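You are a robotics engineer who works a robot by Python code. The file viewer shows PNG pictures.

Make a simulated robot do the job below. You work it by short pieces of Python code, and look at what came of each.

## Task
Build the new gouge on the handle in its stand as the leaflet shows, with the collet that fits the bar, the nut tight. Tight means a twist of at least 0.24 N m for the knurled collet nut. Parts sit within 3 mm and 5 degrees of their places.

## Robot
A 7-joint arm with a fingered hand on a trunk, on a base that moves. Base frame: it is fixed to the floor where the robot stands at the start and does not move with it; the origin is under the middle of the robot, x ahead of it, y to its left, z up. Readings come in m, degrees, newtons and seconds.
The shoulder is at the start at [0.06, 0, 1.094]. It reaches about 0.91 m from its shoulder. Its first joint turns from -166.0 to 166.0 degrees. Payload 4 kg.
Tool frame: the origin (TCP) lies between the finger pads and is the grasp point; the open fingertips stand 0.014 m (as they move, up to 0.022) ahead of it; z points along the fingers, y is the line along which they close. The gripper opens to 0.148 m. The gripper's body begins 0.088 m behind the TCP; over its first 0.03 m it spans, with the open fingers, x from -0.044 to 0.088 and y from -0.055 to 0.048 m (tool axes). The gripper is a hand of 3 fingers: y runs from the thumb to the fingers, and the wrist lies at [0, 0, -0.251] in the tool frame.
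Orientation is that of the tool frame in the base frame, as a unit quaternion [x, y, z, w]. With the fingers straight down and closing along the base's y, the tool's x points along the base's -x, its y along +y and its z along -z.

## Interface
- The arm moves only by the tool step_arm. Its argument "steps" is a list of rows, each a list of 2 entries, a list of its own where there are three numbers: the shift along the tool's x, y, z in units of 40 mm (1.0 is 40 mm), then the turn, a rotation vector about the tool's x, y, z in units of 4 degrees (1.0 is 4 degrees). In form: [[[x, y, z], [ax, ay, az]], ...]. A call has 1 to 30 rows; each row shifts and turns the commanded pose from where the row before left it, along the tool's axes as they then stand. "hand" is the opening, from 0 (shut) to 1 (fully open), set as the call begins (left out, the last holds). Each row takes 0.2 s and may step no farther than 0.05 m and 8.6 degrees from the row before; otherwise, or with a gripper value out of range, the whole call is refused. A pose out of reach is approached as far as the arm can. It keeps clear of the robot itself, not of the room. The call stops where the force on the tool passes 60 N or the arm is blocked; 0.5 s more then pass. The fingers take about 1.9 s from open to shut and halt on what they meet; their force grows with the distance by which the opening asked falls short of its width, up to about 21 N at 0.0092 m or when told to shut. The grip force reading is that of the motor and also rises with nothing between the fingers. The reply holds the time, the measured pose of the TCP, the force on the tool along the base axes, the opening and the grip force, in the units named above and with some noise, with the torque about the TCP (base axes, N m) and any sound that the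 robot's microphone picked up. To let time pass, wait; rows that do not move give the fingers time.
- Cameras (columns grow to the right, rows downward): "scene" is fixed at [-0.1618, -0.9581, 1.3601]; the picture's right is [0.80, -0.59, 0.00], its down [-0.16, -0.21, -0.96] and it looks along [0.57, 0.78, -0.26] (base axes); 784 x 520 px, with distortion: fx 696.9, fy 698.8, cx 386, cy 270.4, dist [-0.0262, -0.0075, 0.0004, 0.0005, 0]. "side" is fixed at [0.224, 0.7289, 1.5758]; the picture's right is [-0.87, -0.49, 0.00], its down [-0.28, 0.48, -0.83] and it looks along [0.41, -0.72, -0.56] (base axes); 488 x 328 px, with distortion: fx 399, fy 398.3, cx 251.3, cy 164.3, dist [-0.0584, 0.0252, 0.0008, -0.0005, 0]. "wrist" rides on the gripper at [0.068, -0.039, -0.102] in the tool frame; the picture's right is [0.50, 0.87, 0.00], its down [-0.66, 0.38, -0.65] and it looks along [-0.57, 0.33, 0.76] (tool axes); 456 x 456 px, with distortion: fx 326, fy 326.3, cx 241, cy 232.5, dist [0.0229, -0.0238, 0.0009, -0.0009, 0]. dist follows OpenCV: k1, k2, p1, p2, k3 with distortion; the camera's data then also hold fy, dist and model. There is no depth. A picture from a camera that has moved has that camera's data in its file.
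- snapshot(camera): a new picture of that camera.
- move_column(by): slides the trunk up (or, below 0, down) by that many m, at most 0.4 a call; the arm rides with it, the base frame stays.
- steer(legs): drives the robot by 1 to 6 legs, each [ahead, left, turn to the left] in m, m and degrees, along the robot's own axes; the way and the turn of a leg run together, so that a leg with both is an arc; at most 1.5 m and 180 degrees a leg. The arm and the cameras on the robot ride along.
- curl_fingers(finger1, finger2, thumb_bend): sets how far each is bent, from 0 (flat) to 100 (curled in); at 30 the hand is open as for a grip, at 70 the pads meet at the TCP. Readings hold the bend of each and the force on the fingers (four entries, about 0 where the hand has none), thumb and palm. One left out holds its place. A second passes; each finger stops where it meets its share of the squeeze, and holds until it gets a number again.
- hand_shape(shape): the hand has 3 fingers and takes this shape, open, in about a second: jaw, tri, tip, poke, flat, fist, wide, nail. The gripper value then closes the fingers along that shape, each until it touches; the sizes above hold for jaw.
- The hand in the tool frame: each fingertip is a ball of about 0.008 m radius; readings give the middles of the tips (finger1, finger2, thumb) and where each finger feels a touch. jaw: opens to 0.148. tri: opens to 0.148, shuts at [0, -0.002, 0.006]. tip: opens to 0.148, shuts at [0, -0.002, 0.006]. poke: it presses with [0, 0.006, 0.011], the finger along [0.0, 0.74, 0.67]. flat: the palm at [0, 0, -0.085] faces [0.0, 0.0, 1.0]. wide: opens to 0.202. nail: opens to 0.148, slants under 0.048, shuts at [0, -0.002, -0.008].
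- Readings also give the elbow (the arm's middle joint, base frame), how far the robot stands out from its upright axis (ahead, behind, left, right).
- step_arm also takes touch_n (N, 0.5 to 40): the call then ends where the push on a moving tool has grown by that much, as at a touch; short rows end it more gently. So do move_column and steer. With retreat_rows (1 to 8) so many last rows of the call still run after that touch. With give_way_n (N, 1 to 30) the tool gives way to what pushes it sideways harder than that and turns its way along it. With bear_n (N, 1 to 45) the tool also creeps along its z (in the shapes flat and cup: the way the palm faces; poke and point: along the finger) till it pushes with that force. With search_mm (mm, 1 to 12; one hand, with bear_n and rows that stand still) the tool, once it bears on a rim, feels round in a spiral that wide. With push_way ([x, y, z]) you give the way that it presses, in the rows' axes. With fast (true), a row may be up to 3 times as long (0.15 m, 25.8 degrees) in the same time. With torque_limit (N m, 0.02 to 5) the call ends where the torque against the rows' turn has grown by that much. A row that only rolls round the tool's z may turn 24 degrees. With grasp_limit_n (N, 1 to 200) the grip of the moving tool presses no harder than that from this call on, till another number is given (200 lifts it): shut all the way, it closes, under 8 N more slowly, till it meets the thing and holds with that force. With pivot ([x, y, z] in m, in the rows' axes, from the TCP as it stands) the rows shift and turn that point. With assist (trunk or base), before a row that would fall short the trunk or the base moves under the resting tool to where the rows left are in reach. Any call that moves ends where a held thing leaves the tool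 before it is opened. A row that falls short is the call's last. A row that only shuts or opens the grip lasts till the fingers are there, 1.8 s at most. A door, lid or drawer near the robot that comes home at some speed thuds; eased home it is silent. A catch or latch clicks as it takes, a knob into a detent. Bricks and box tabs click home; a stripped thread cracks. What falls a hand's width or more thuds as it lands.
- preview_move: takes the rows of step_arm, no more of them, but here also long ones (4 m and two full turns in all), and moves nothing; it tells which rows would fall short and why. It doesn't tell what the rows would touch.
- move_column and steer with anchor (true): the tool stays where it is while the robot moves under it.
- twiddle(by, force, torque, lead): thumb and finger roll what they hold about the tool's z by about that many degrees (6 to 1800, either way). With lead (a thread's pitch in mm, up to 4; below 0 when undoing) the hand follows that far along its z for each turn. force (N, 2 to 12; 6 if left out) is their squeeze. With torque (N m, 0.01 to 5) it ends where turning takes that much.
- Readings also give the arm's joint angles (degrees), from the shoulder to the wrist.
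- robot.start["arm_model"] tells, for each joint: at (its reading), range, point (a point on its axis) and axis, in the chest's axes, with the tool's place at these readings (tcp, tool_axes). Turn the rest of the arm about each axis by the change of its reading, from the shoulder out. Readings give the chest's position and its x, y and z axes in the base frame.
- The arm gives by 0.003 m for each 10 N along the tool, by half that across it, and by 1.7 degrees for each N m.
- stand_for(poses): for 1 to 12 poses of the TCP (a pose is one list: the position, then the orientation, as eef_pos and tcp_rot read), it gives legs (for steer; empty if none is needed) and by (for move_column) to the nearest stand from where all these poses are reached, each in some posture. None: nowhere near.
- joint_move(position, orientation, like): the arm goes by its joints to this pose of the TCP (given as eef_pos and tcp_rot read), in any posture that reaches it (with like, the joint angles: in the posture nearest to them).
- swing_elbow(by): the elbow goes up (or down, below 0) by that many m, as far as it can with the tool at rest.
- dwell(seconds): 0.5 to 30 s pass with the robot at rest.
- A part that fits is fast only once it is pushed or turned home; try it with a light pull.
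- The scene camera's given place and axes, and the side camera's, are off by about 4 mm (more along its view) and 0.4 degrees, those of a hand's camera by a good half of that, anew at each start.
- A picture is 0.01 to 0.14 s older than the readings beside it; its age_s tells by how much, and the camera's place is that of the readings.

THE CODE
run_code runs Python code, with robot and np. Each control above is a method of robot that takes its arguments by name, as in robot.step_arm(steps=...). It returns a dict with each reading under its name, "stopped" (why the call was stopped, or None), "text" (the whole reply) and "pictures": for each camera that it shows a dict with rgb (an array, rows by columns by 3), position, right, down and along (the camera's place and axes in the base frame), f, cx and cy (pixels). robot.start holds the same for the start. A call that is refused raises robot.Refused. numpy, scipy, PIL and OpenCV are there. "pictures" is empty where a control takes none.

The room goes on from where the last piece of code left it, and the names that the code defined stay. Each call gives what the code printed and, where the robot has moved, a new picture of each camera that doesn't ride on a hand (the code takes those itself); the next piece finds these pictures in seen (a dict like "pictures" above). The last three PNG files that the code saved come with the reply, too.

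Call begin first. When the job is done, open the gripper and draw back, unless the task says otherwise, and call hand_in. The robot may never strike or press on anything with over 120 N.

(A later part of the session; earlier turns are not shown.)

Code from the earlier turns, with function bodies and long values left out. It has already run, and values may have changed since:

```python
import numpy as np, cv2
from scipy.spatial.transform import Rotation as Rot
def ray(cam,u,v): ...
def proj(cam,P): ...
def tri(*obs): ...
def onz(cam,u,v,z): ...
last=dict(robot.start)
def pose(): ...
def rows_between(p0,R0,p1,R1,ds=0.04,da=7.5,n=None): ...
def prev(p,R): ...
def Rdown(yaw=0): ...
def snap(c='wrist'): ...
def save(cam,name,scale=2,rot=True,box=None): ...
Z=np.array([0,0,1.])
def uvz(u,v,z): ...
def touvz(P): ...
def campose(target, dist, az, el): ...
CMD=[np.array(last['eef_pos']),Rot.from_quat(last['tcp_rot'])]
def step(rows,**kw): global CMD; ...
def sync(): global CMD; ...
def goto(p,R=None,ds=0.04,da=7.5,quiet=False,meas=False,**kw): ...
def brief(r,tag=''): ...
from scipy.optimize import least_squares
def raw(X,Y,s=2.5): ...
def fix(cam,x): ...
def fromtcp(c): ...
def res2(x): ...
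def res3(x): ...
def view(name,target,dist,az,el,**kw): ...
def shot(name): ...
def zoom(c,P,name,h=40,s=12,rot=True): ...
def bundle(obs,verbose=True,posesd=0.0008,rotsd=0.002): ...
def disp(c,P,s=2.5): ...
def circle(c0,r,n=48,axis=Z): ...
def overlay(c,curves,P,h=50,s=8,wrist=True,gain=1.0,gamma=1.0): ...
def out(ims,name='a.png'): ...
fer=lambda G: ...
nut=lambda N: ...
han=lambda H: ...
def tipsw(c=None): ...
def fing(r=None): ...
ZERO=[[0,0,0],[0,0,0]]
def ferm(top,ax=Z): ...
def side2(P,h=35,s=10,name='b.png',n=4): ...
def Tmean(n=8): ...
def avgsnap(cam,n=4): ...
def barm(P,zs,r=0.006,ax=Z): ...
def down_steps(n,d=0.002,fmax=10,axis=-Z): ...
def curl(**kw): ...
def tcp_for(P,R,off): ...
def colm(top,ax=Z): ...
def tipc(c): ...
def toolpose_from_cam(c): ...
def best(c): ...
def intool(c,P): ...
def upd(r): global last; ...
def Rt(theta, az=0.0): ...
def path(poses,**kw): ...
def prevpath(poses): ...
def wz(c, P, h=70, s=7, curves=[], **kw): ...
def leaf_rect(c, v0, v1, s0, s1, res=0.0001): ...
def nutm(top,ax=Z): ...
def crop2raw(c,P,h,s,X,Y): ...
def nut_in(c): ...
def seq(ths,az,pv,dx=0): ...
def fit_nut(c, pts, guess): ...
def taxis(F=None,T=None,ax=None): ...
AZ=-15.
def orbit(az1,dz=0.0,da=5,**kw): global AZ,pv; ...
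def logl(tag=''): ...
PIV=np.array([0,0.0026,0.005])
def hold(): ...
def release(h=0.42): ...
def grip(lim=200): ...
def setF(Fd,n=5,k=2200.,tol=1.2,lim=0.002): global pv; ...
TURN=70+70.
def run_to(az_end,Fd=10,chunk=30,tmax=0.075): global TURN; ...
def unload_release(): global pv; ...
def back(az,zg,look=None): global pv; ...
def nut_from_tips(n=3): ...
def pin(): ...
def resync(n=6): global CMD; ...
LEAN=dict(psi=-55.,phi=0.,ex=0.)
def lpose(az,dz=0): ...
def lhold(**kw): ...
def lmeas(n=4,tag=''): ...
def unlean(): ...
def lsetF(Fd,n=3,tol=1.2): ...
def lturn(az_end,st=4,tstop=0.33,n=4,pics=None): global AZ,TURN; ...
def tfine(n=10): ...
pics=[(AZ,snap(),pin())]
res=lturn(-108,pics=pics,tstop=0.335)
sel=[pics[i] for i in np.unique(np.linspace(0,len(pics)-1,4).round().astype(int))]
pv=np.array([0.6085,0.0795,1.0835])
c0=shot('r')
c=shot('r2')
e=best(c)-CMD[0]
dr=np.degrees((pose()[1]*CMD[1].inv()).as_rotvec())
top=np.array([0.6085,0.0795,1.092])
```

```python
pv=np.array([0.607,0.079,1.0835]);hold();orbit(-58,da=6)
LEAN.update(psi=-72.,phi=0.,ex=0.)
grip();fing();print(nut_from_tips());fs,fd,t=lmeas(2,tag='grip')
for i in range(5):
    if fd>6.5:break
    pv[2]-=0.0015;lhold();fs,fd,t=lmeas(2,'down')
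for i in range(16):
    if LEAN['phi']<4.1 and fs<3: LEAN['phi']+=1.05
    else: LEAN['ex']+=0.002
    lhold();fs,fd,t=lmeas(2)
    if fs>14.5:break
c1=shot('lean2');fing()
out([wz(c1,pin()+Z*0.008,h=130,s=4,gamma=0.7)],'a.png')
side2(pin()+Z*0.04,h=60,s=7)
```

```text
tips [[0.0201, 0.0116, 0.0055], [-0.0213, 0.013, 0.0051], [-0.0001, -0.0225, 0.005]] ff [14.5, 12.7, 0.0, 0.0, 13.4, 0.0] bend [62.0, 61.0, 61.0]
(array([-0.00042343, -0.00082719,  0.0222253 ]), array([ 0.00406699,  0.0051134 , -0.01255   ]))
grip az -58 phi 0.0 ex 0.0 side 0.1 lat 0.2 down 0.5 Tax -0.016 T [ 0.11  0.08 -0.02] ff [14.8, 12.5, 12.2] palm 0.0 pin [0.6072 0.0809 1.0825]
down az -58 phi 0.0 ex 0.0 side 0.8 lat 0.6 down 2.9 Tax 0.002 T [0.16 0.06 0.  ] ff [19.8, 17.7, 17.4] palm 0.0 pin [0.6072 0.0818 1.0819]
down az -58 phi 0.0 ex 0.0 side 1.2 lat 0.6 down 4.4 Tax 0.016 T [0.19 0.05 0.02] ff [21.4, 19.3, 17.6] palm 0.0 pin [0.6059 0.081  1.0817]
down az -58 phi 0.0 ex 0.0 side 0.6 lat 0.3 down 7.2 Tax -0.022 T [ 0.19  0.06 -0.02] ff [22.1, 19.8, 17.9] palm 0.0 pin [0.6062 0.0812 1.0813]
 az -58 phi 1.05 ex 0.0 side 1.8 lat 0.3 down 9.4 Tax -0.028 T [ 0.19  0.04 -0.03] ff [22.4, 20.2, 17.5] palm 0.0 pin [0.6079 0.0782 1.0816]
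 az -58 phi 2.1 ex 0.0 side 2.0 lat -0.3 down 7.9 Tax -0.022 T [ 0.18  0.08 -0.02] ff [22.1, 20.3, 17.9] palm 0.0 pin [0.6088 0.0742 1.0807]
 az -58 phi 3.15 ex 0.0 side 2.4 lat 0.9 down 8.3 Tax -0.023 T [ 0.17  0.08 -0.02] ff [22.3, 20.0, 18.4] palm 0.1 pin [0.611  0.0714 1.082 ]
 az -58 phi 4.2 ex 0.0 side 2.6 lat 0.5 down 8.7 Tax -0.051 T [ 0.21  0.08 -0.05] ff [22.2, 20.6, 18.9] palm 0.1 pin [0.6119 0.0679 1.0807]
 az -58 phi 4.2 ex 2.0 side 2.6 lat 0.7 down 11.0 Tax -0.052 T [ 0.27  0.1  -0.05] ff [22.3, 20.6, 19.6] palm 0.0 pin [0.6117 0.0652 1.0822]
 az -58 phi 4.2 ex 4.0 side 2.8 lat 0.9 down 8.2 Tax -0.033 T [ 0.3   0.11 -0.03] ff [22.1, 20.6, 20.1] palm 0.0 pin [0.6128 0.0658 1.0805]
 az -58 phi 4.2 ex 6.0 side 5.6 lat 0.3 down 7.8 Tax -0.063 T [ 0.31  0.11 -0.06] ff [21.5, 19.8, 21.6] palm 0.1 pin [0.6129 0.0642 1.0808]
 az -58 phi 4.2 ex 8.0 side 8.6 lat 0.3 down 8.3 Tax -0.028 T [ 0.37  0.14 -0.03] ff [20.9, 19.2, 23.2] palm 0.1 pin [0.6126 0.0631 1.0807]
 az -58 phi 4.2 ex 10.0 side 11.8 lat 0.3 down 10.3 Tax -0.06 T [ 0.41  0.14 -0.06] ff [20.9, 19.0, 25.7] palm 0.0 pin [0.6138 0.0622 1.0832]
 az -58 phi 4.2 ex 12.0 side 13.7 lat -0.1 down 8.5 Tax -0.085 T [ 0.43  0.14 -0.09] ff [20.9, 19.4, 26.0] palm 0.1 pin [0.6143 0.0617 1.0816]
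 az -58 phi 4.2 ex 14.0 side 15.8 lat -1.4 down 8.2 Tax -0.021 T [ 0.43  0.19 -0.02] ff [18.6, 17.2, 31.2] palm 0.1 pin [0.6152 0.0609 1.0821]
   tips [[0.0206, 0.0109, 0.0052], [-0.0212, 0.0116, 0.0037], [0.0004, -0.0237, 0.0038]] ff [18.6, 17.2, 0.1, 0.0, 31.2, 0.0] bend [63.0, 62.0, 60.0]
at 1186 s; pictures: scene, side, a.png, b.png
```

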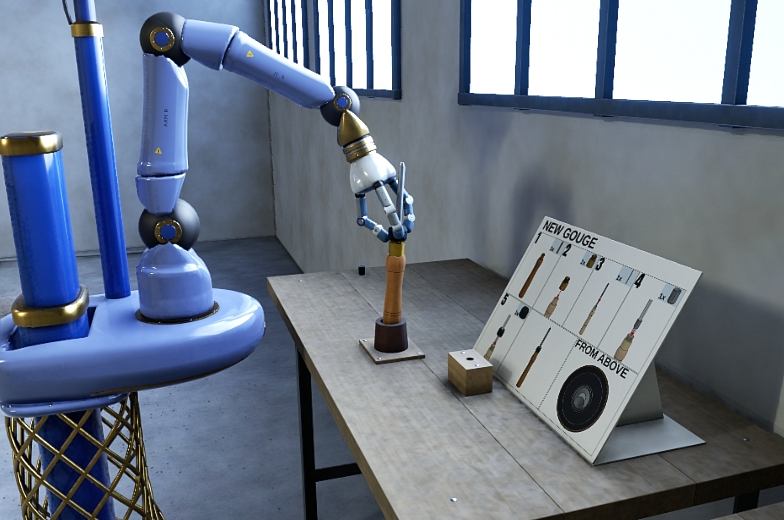

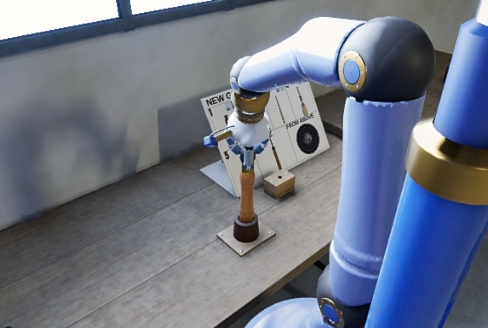

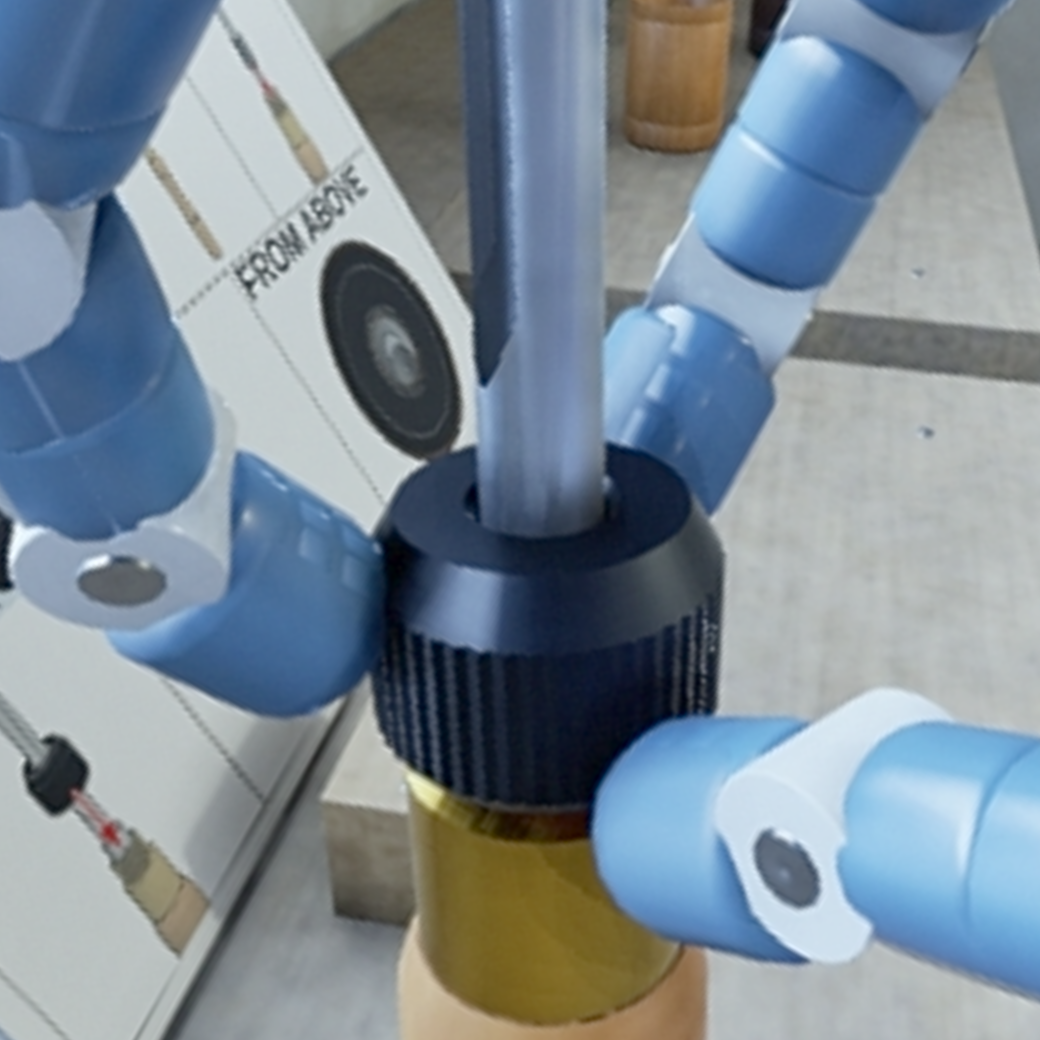

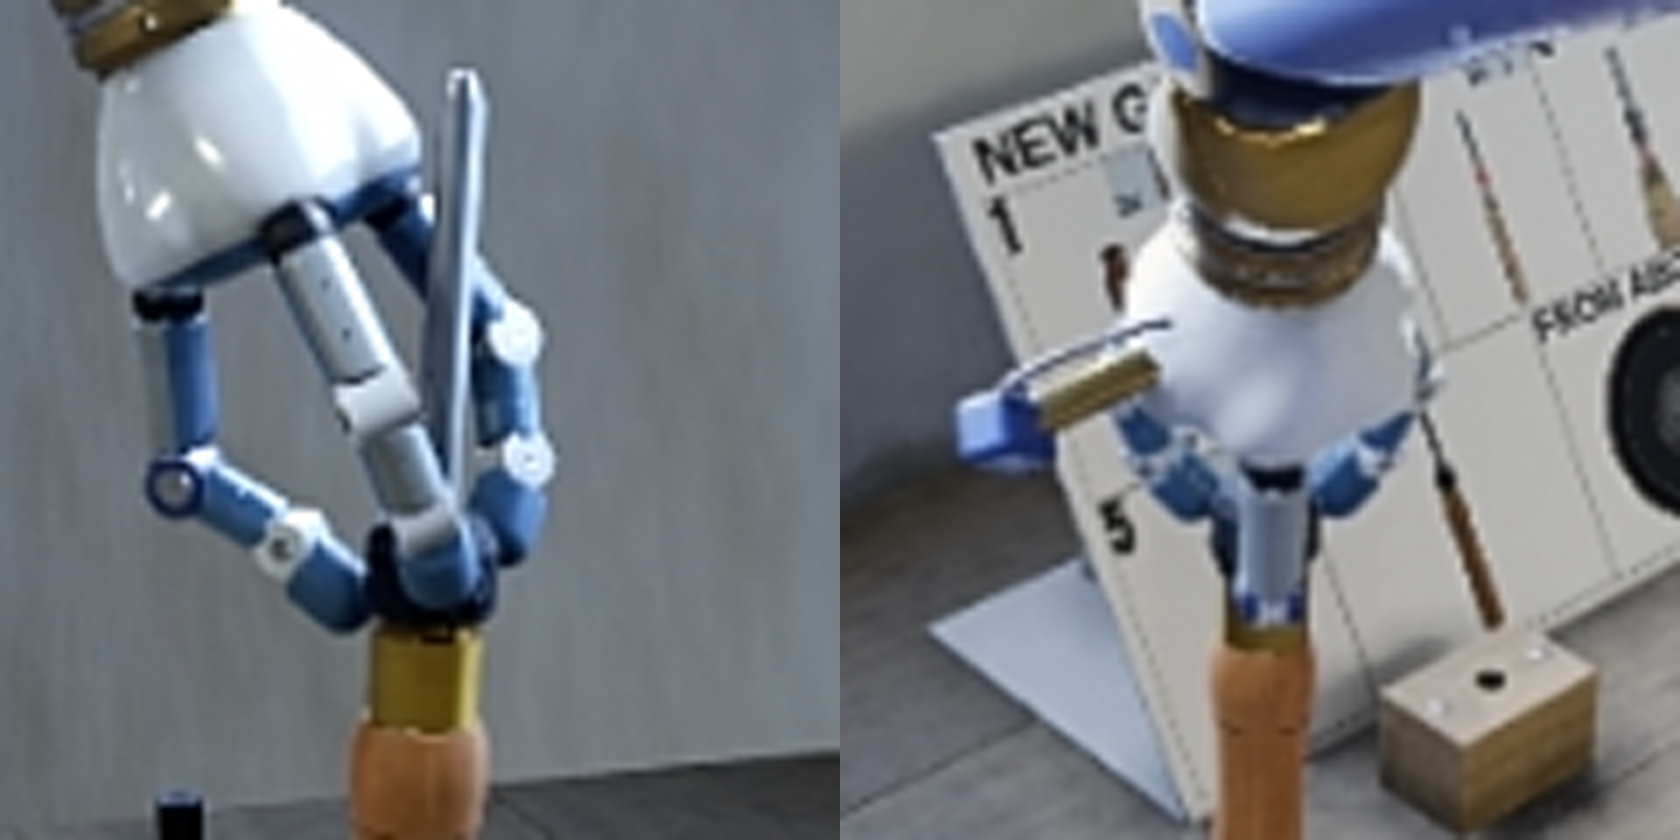

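```python
pics=[(AZ,snap(),pin())]
res=lturn(-94,st=3,pics=pics,tstop=0.35,n=3);print(res);fing();tfine(6)
sel=[pics[i] for i in np.unique(np.linspace(0,len(pics)-1,4).round().astype(int))]
print([s[0] for s in sel])
out([wz(s[1],s[2]+Z*0.012,h=110,s=2,gamma=0.7) for s in sel],'a.png')
side2(pin()+Z*0.04,h=60,s=7)
```

```text
az -61 phi 4.2 ex 14.0 side 15.9 lat -0.8 down 7.3 Tax 0.064 T [0.45 0.17 0.07] ff [19.2, 16.8, 31.2] palm 0.0 pin [0.6136 0.06   1.0819]
 az -64 phi 4.2 ex 14.0 side 14.2 lat -2.1 down 9.9 Tax 0.171 T [0.44 0.16 0.17] ff [19.8, 16.8, 30.8] palm 0.0 pin [0.6137 0.0603 1.0817]
 az -67 phi 4.2 ex 14.0 side 15.1 lat -2.2 down 9.8 Tax 0.217 T [0.47 0.14 0.22] ff [20.3, 16.6, 31.7] palm 0.1 pin [0.6136 0.0602 1.0818]
 az -70 phi 4.2 ex 14.0 side 15.7 lat -2.6 down 8.6 Tax 0.31 T [0.49 0.13 0.31] ff [21.1, 16.1, 33.2] palm 0.0 pin [0.6131 0.0598 1.0818]
 az -73 phi 4.2 ex 14.0 side 15.6 lat -3.0 down 9.3 Tax 0.364 T [0.51 0.12 0.36] ff [21.7, 16.0, 33.3] palm 0.1 pin [0.6141 0.06   1.0826]
torque
   tips [[0.0223, 0.0065, 0.0048], [-0.0183, 0.0136, 0.0054], [0.0004, -0.0237, 0.0038]] ff [21.7, 16.0, 0.1, 0.0, 33.3, 0.1] bend [62.0, 62.0, 60.0]
   fine: about tips centre 0.278 about pinch 0.296 +- 0.01 r 0.0218 F [-7.5 13.8 10.9]
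[-58, -64, -67, -73]
at 1195 s; pictures: scene, side, a.png, b.png
```

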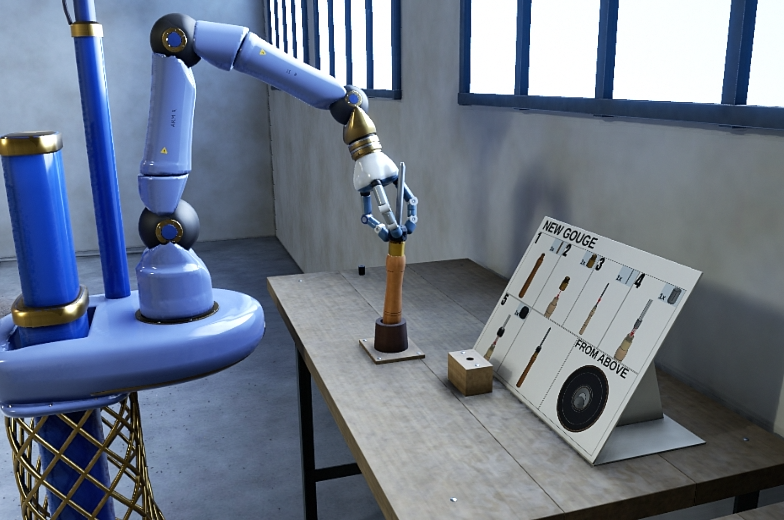

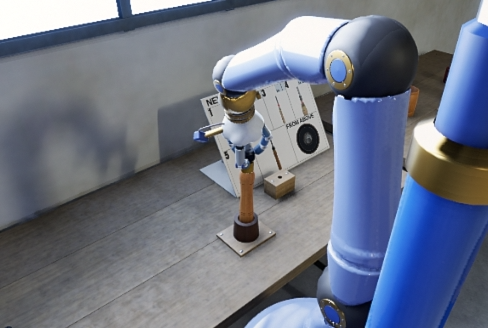

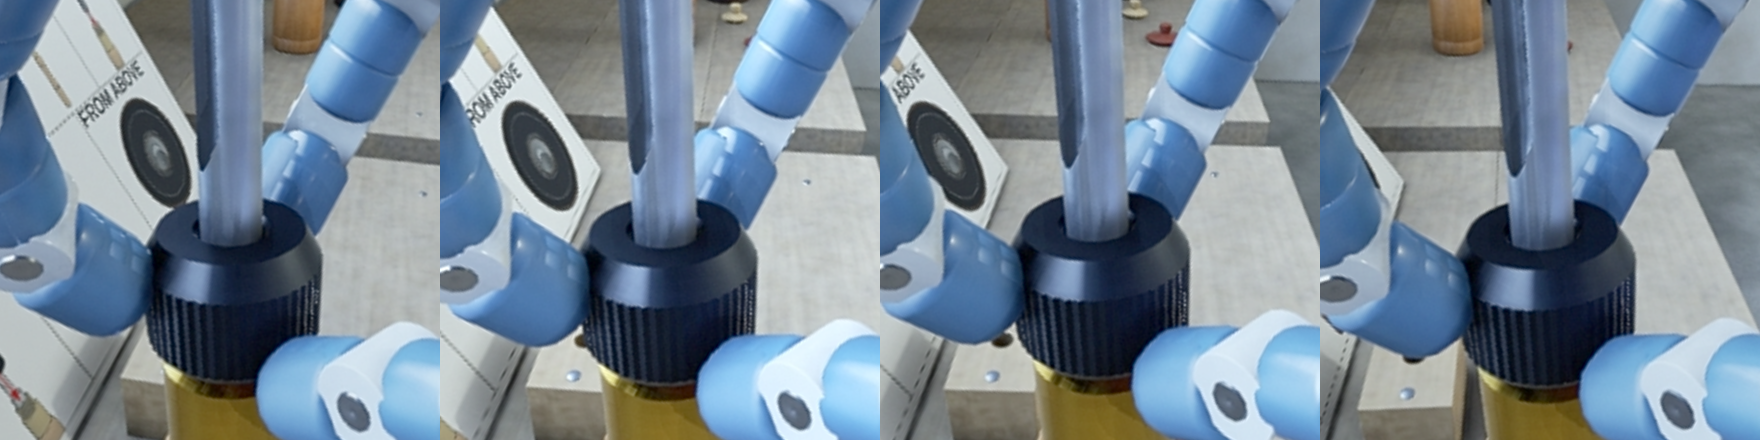

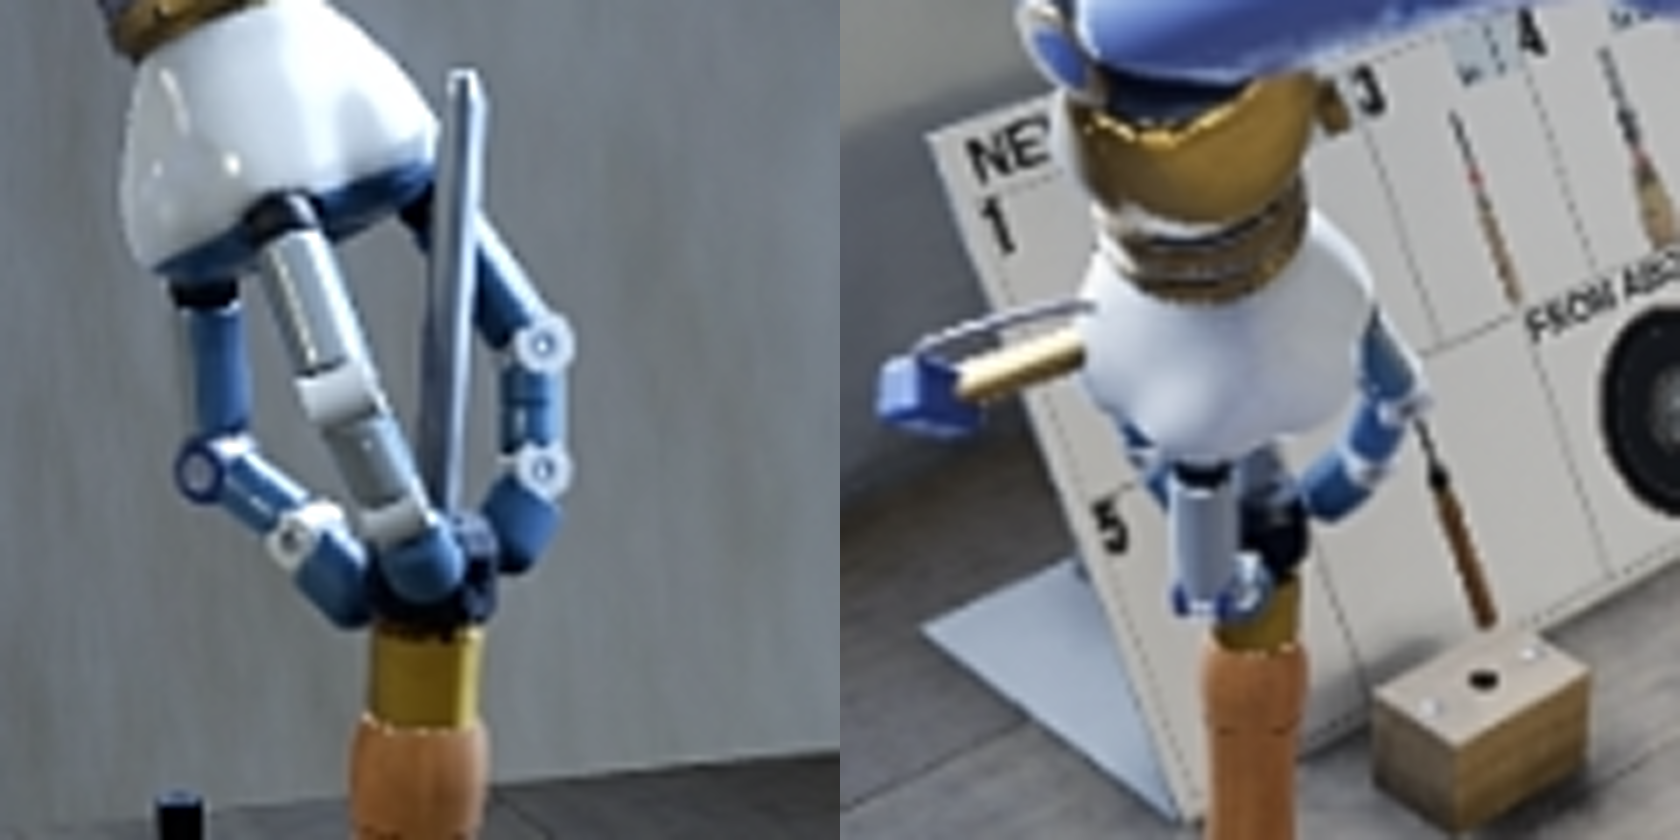

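```python
pics=[(AZ,snap(),pin())]
res=lturn(-88,st=3,pics=pics,tstop=0.41,n=3);print(res);fing();tfine(6)
sel=[pics[i] for i in np.unique(np.linspace(0,len(pics)-1,3).round().astype(int))]
print([s[0] for s in sel])
out([wz(s[1],s[2]+Z*0.012,h=100,s=3,gamma=0.6) for s in sel],'a.png')
side2(pin()+Z*0.04,h=60,s=7)
```

```text
az -76 phi 4.2 ex 14.0 side 15.6 lat -2.6 down 6.6 Tax 0.384 T [0.49 0.09 0.38] ff [21.2, 16.2, 33.3] palm 0.1 pin [0.6135 0.0598 1.0829]
 az -79 phi 4.2 ex 14.0 side 14.8 lat -3.3 down 9.0 Tax 0.407 T [0.52 0.06 0.4 ] ff [21.6, 16.5, 33.2] palm 0.0 pin [0.6132 0.0596 1.0826]
 az -82 phi 4.2 ex 14.0 side 15.3 lat -4.1 down 8.9 Tax 0.387 T [0.52 0.07 0.38] ff [21.1, 16.6, 33.3] palm 0.1 pin [0.6132 0.0597 1.0826]
 az -85 phi 4.2 ex 14.0 side 16.1 lat -2.7 down 9.0 Tax 0.372 T [0.52 0.02 0.36] ff [20.8, 16.5, 33.5] palm 0.0 pin [0.6139 0.0597 1.0822]
 az -88 phi 4.2 ex 14.0 side 16.7 lat -2.6 down 9.1 Tax 0.412 T [ 0.53 -0.01  0.4 ] ff [20.8, 16.4, 34.2] palm 0.1 pin [0.6133 0.0597 1.0822]
torque
   tips [[0.0229, 0.0073, 0.0052], [-0.0193, 0.0146, 0.0048], [0.0004, -0.0237, 0.0038]] ff [20.8, 16.4, 0.1, 0.1, 34.2, 0.1] bend [63.0, 62.0, 60.0]
   fine: about tips centre 0.329 about pinch 0.336 +- 0.012 r 0.0224 F [-6.2 15.2 10. ]
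[-73, -79, -88]
at 1205 s; pictures: scene, side, a.png, b.png
```

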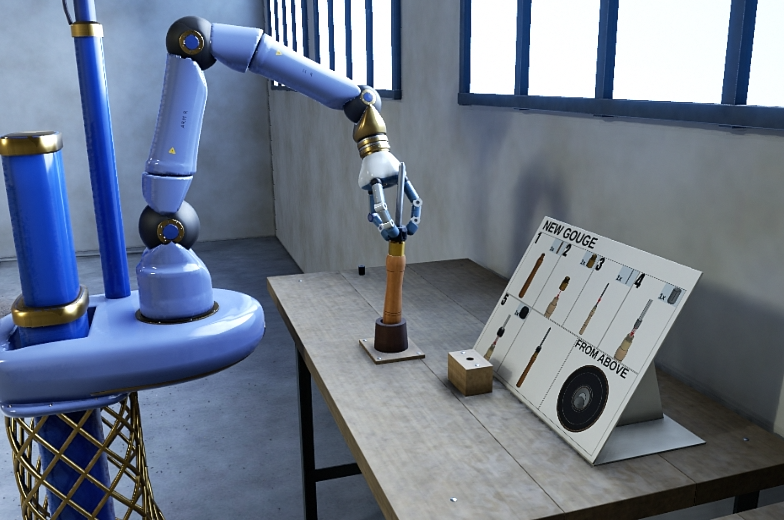

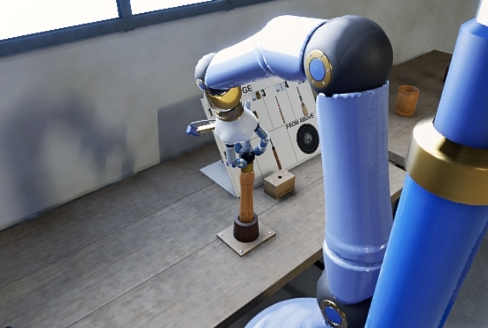

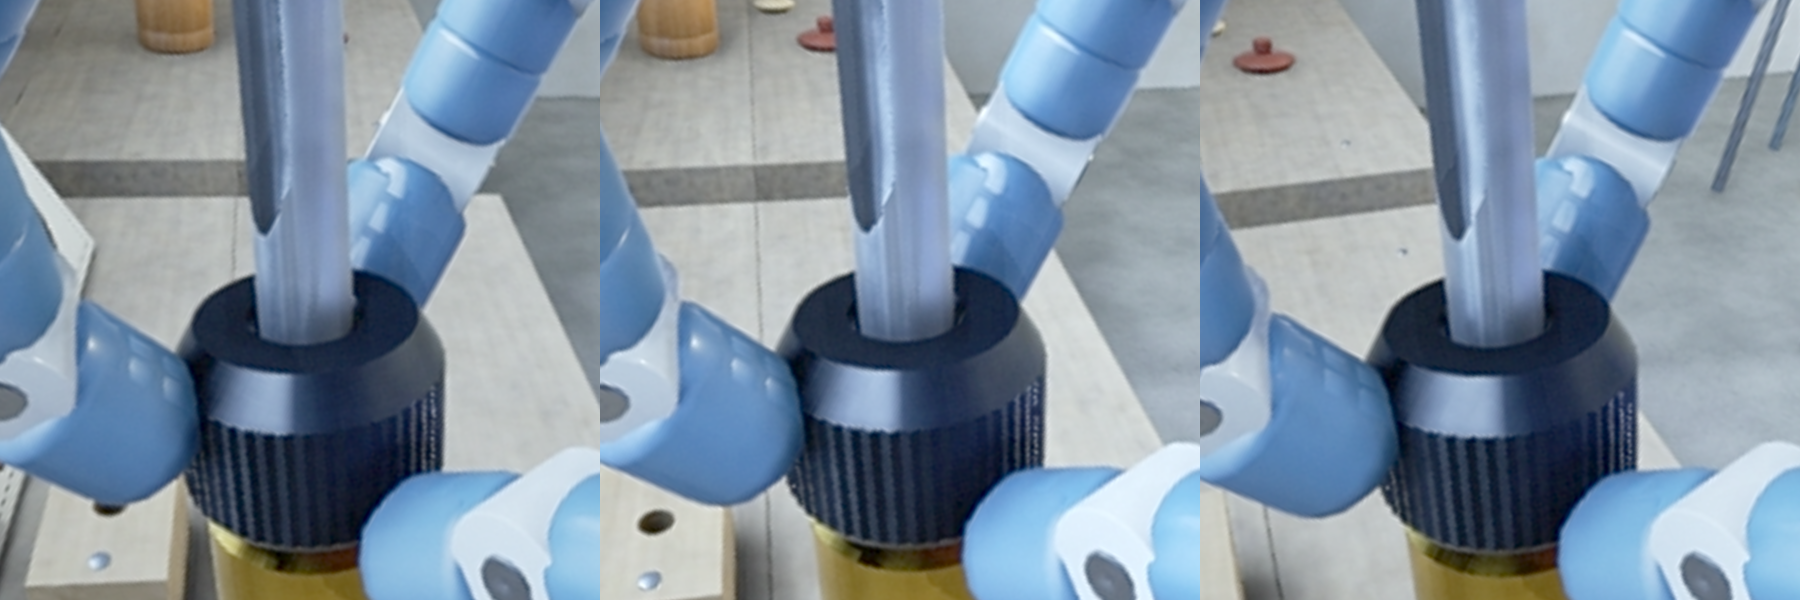

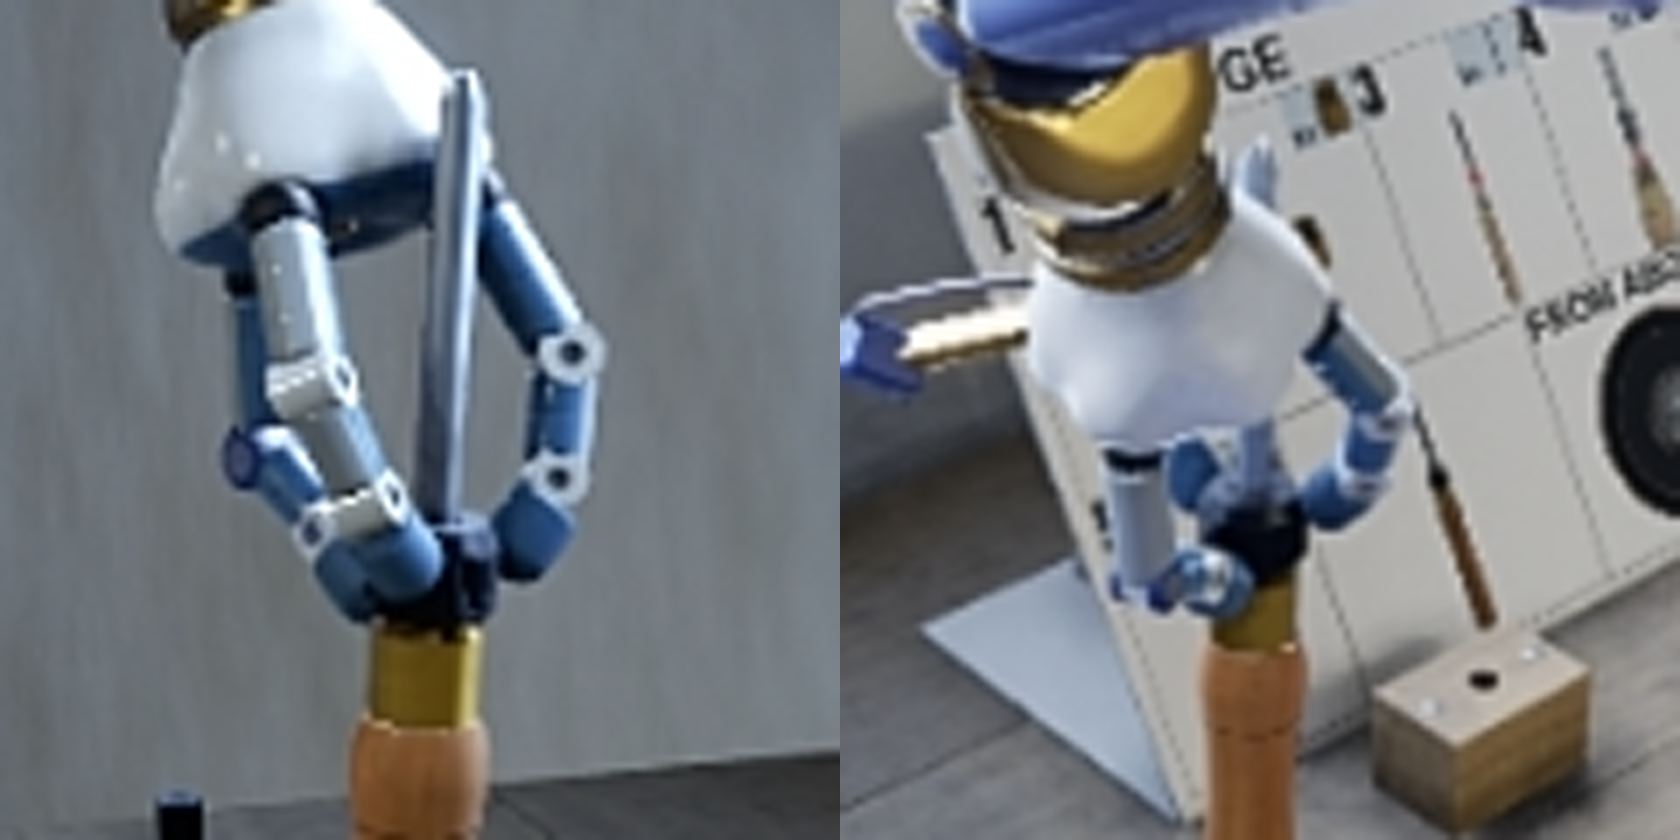

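```python
for ex in (0.011,0.008,0.005):
    LEAN['ex']=ex;lhold();lmeas(2)
unlean();lmeas(2,'upright');unload_release()
pv=np.array([0.6085,0.0795,1.0835]);hold()
c0=shot('r');e=best(c0)-CMD[0];dr=np.degrees((pose()[1]*CMD[1].inv()).as_rotvec());print('err',(e*1000).round(1),dr.round(2))
CMD[0]=CMD[0]+e;hold()
orbit(-125,da=6)
c=shot('r2');e=best(c)-CMD[0];dr=np.degrees((pose()[1]*CMD[1].inv()).as_rotvec());print('err',(e*1000).round(1),dr.round(2))
CMD[0]=CMD[0]+e;hold()
top=np.array([0.6085,0.0795,1.092])
out([wz(c0,top,h=130,s=3,gamma=0.7,curves=nutm(top)),wz(c,top,h=130,s=3,gamma=0.7,curves=nutm(top))],'a.png')
side2(top-Z*0.06,h=110,s=4)
```

```text
az -88 phi 4.2 ex 11.0 side 11.9 lat -0.6 down 9.2 Tax 0.268 T [ 0.42 -0.02  0.26] ff [21.3, 17.4, 30.4] palm 0.0 pin [0.6127 0.0622 1.0819]
 az -88 phi 4.2 ex 8.0 side 6.8 lat 0.3 down 10.3 Tax 0.196 T [ 0.38 -0.01  0.19] ff [22.5, 18.3, 26.8] palm 0.0 pin [0.6128 0.0632 1.0818]
 az -88 phi 4.2 ex 5.0 side 4.3 lat 0.8 down 10.9 Tax 0.128 T [ 0.35 -0.05  0.12] ff [22.4, 19.0, 25.3] palm 0.0 pin [0.6137 0.0661 1.0815]
upright az -88 phi 0 ex 0 side 1.1 lat 0.5 down 6.0 Tax -0.021 T [ 0.26 -0.08 -0.02] ff [22.5, 17.7, 20.7] palm 0.0 pin [0.6082 0.0822 1.0805]
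err [-0.7  0.9 -0.6] [ 0.2   0.15 -0.14]
err [-1.5  1.  -0.5] [ 0.12 -0.    0.06]
at 1222 s; pictures: scene, side, a.png, b.png
```

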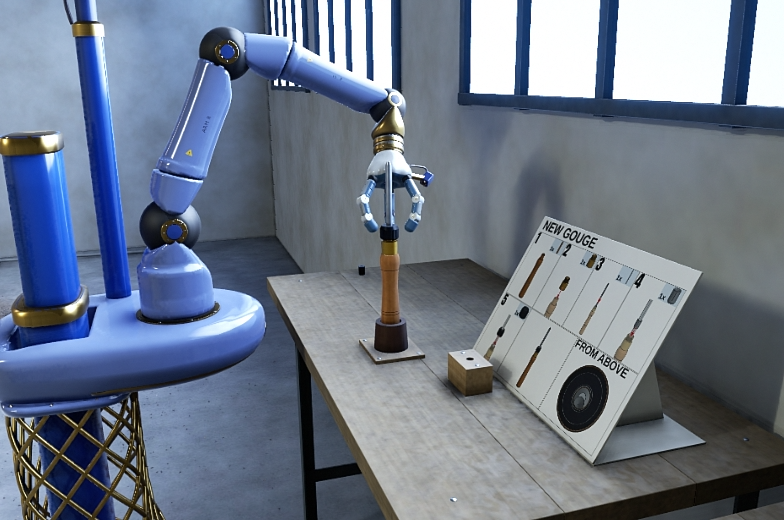

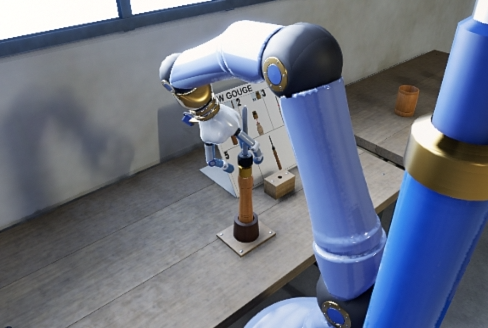

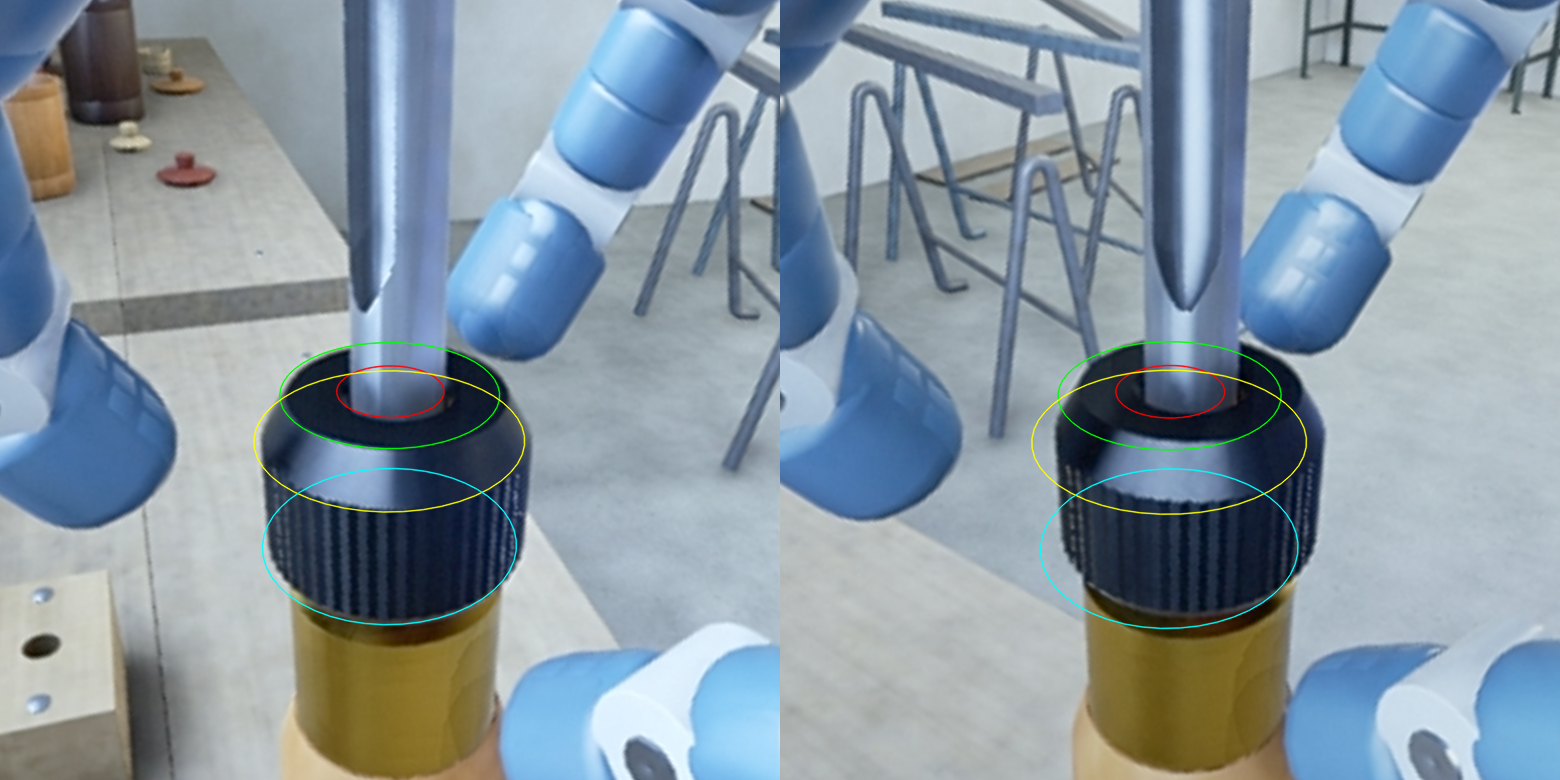

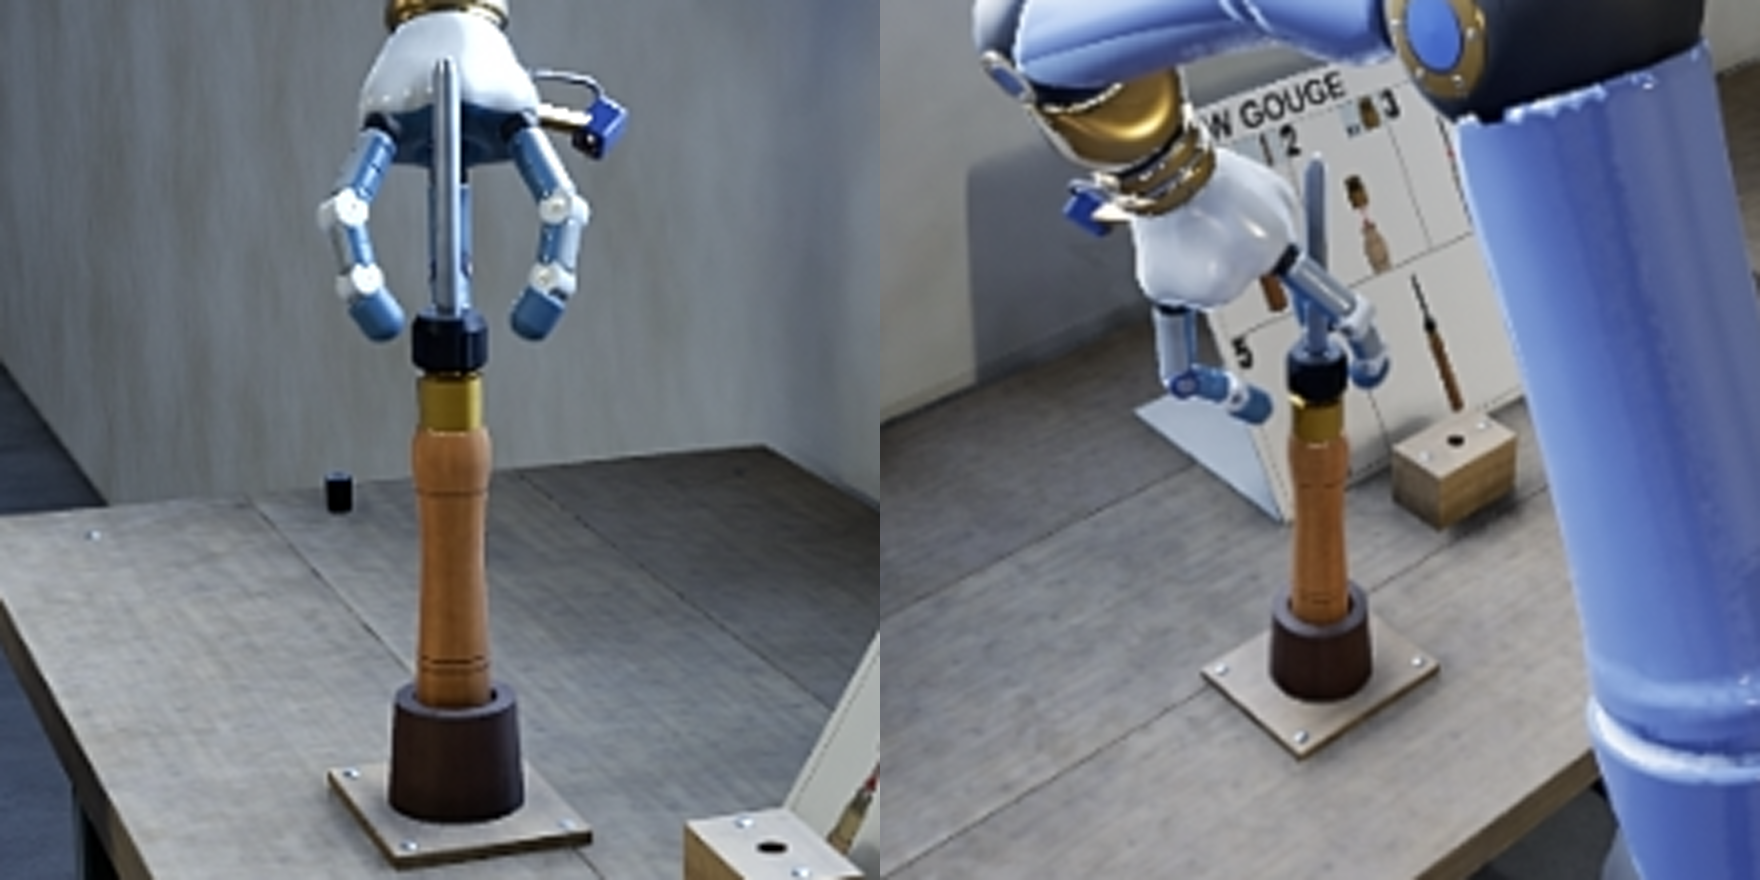

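```python
print('cam az',np.degrees(np.arctan2(*(c['position'][:2]-np.array([0.6065,0.0825]))[::-1])))
TH=33;pv=np.array([0.6075,0.081,1.0835]);goto(tcp_for(pv,Rt(TH,AZ),PIV),Rt(TH,AZ),da=1.5,quiet=True)
for a in(-30,70):
    orbit(a,da=6)
    c=shot('r3');e=best(c)-CMD[0];dr=np.degrees((pose()[1]*CMD[1].inv()).as_rotvec());print('err',(e*1000).round(1),dr.round(2),last['finger forces'])
    CMD[0]=CMD[0]+e;hold()
pv=np.array([0.6085,0.0800,1.0835]);hold()
grip();fing();logl('gripped');setF(3,n=3)
res=run_to(-138,Fd=3,chunk=35,tmax=0.15);print(res)
unload_release()
c0=shot('r');e=best(c0)-CMD[0];dr=np.degrees((pose()[1]*CMD[1].inv()).as_rotvec());print('err',(e*1000).round(1),dr.round(2))
CMD[0]=CMD[0]+e;CMD[1]=Rot.from_rotvec(np.radians(dr)*0.7)*CMD[1]
pv=np.array([0.6085,0.0795,1.085]);hold()
orbit(-60,da=6);c=shot('r3');CMD[0]=best(c);hold()
orbit(18,da=6);c=shot('r4')
print('cam az',np.degrees(np.arctan2(*(c['position'][:2]-np.array([0.6085,0.0795]))[::-1])))
out([wz(c0,top,h=130,s=3,gamma=0.7,curves=nutm(top)),wz(c,top,h=130,s=3,gamma=0.7,curves=nutm(top))],'a.png')
side2(top-Z*0.06,h=110,s=4)
```

```text
cam az 16.79193208934624
err [ 2.3 -0.3  1.4] [-0.03  0.15 -0.38] [0.0, 0.0, 0.0, 0.0, 0.0, 0.0]
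err [-1.1  0.9 -0.6] [ 0.33  0.17 -0.24] [0.0, 0.0, 0.0, 0.0, 0.0, 0.0]
   tips [[0.0214, 0.0123, 0.0046], [-0.021, 0.0122, 0.0049], [0.0003, -0.0226, 0.0054]] ff [12.6, 11.3, 0.1, 0.0, 12.3, 0.1] bend [61.0, 61.0, 60.0]
gripped az 70 F [-0.5  -0.5  -0.17] Tax -0.014 T [-0.163  0.02  -0.013] ff [12.6, 11.2, 12.2] pinch [0.6101 0.0795 1.0831] q [-98.3, -48.3, -100.3, 89.7, -14.5, 82.8, -92.1]
  az 35 turn 1717 F [-0.8  -0.62  3.05] Tax 0.05 ff [20.0, 19.8, 18.7] pv 1.0806 z 1.0803
  az 0 turn 1752 F [-1.38 -0.1   4.05] Tax 0.053 ff [20.3, 20.5, 19.1] pv 1.0804 z 1.0811
  az -35 turn 1787 F [-1.45  1.38  0.13] Tax 0.044 ff [20.5, 20.8, 18.9] pv 1.0803 z 1.0814
  az -70 turn 1822 F [-0.9   2.15  4.25] Tax 0.116 ff [21.4, 21.0, 19.4] pv 1.079 z 1.08
  az -105 turn 1857 F [-0.05  1.45  2.95] Tax 0.027 ff [20.6, 22.0, 19.7] pv 1.0789 z 1.0809
  az -138 turn 1890 F [0.35 0.78 3.22] Tax 0.002 ff [20.7, 21.1, 19.6] pv 1.0788 z 1.0803
end
err [-0.8 -1.4 -0. ] [-0.32  0.04 -0.09]
cam az 162.55688232481134
at 1278 s; pictures: scene, side, a.png, b.png
```

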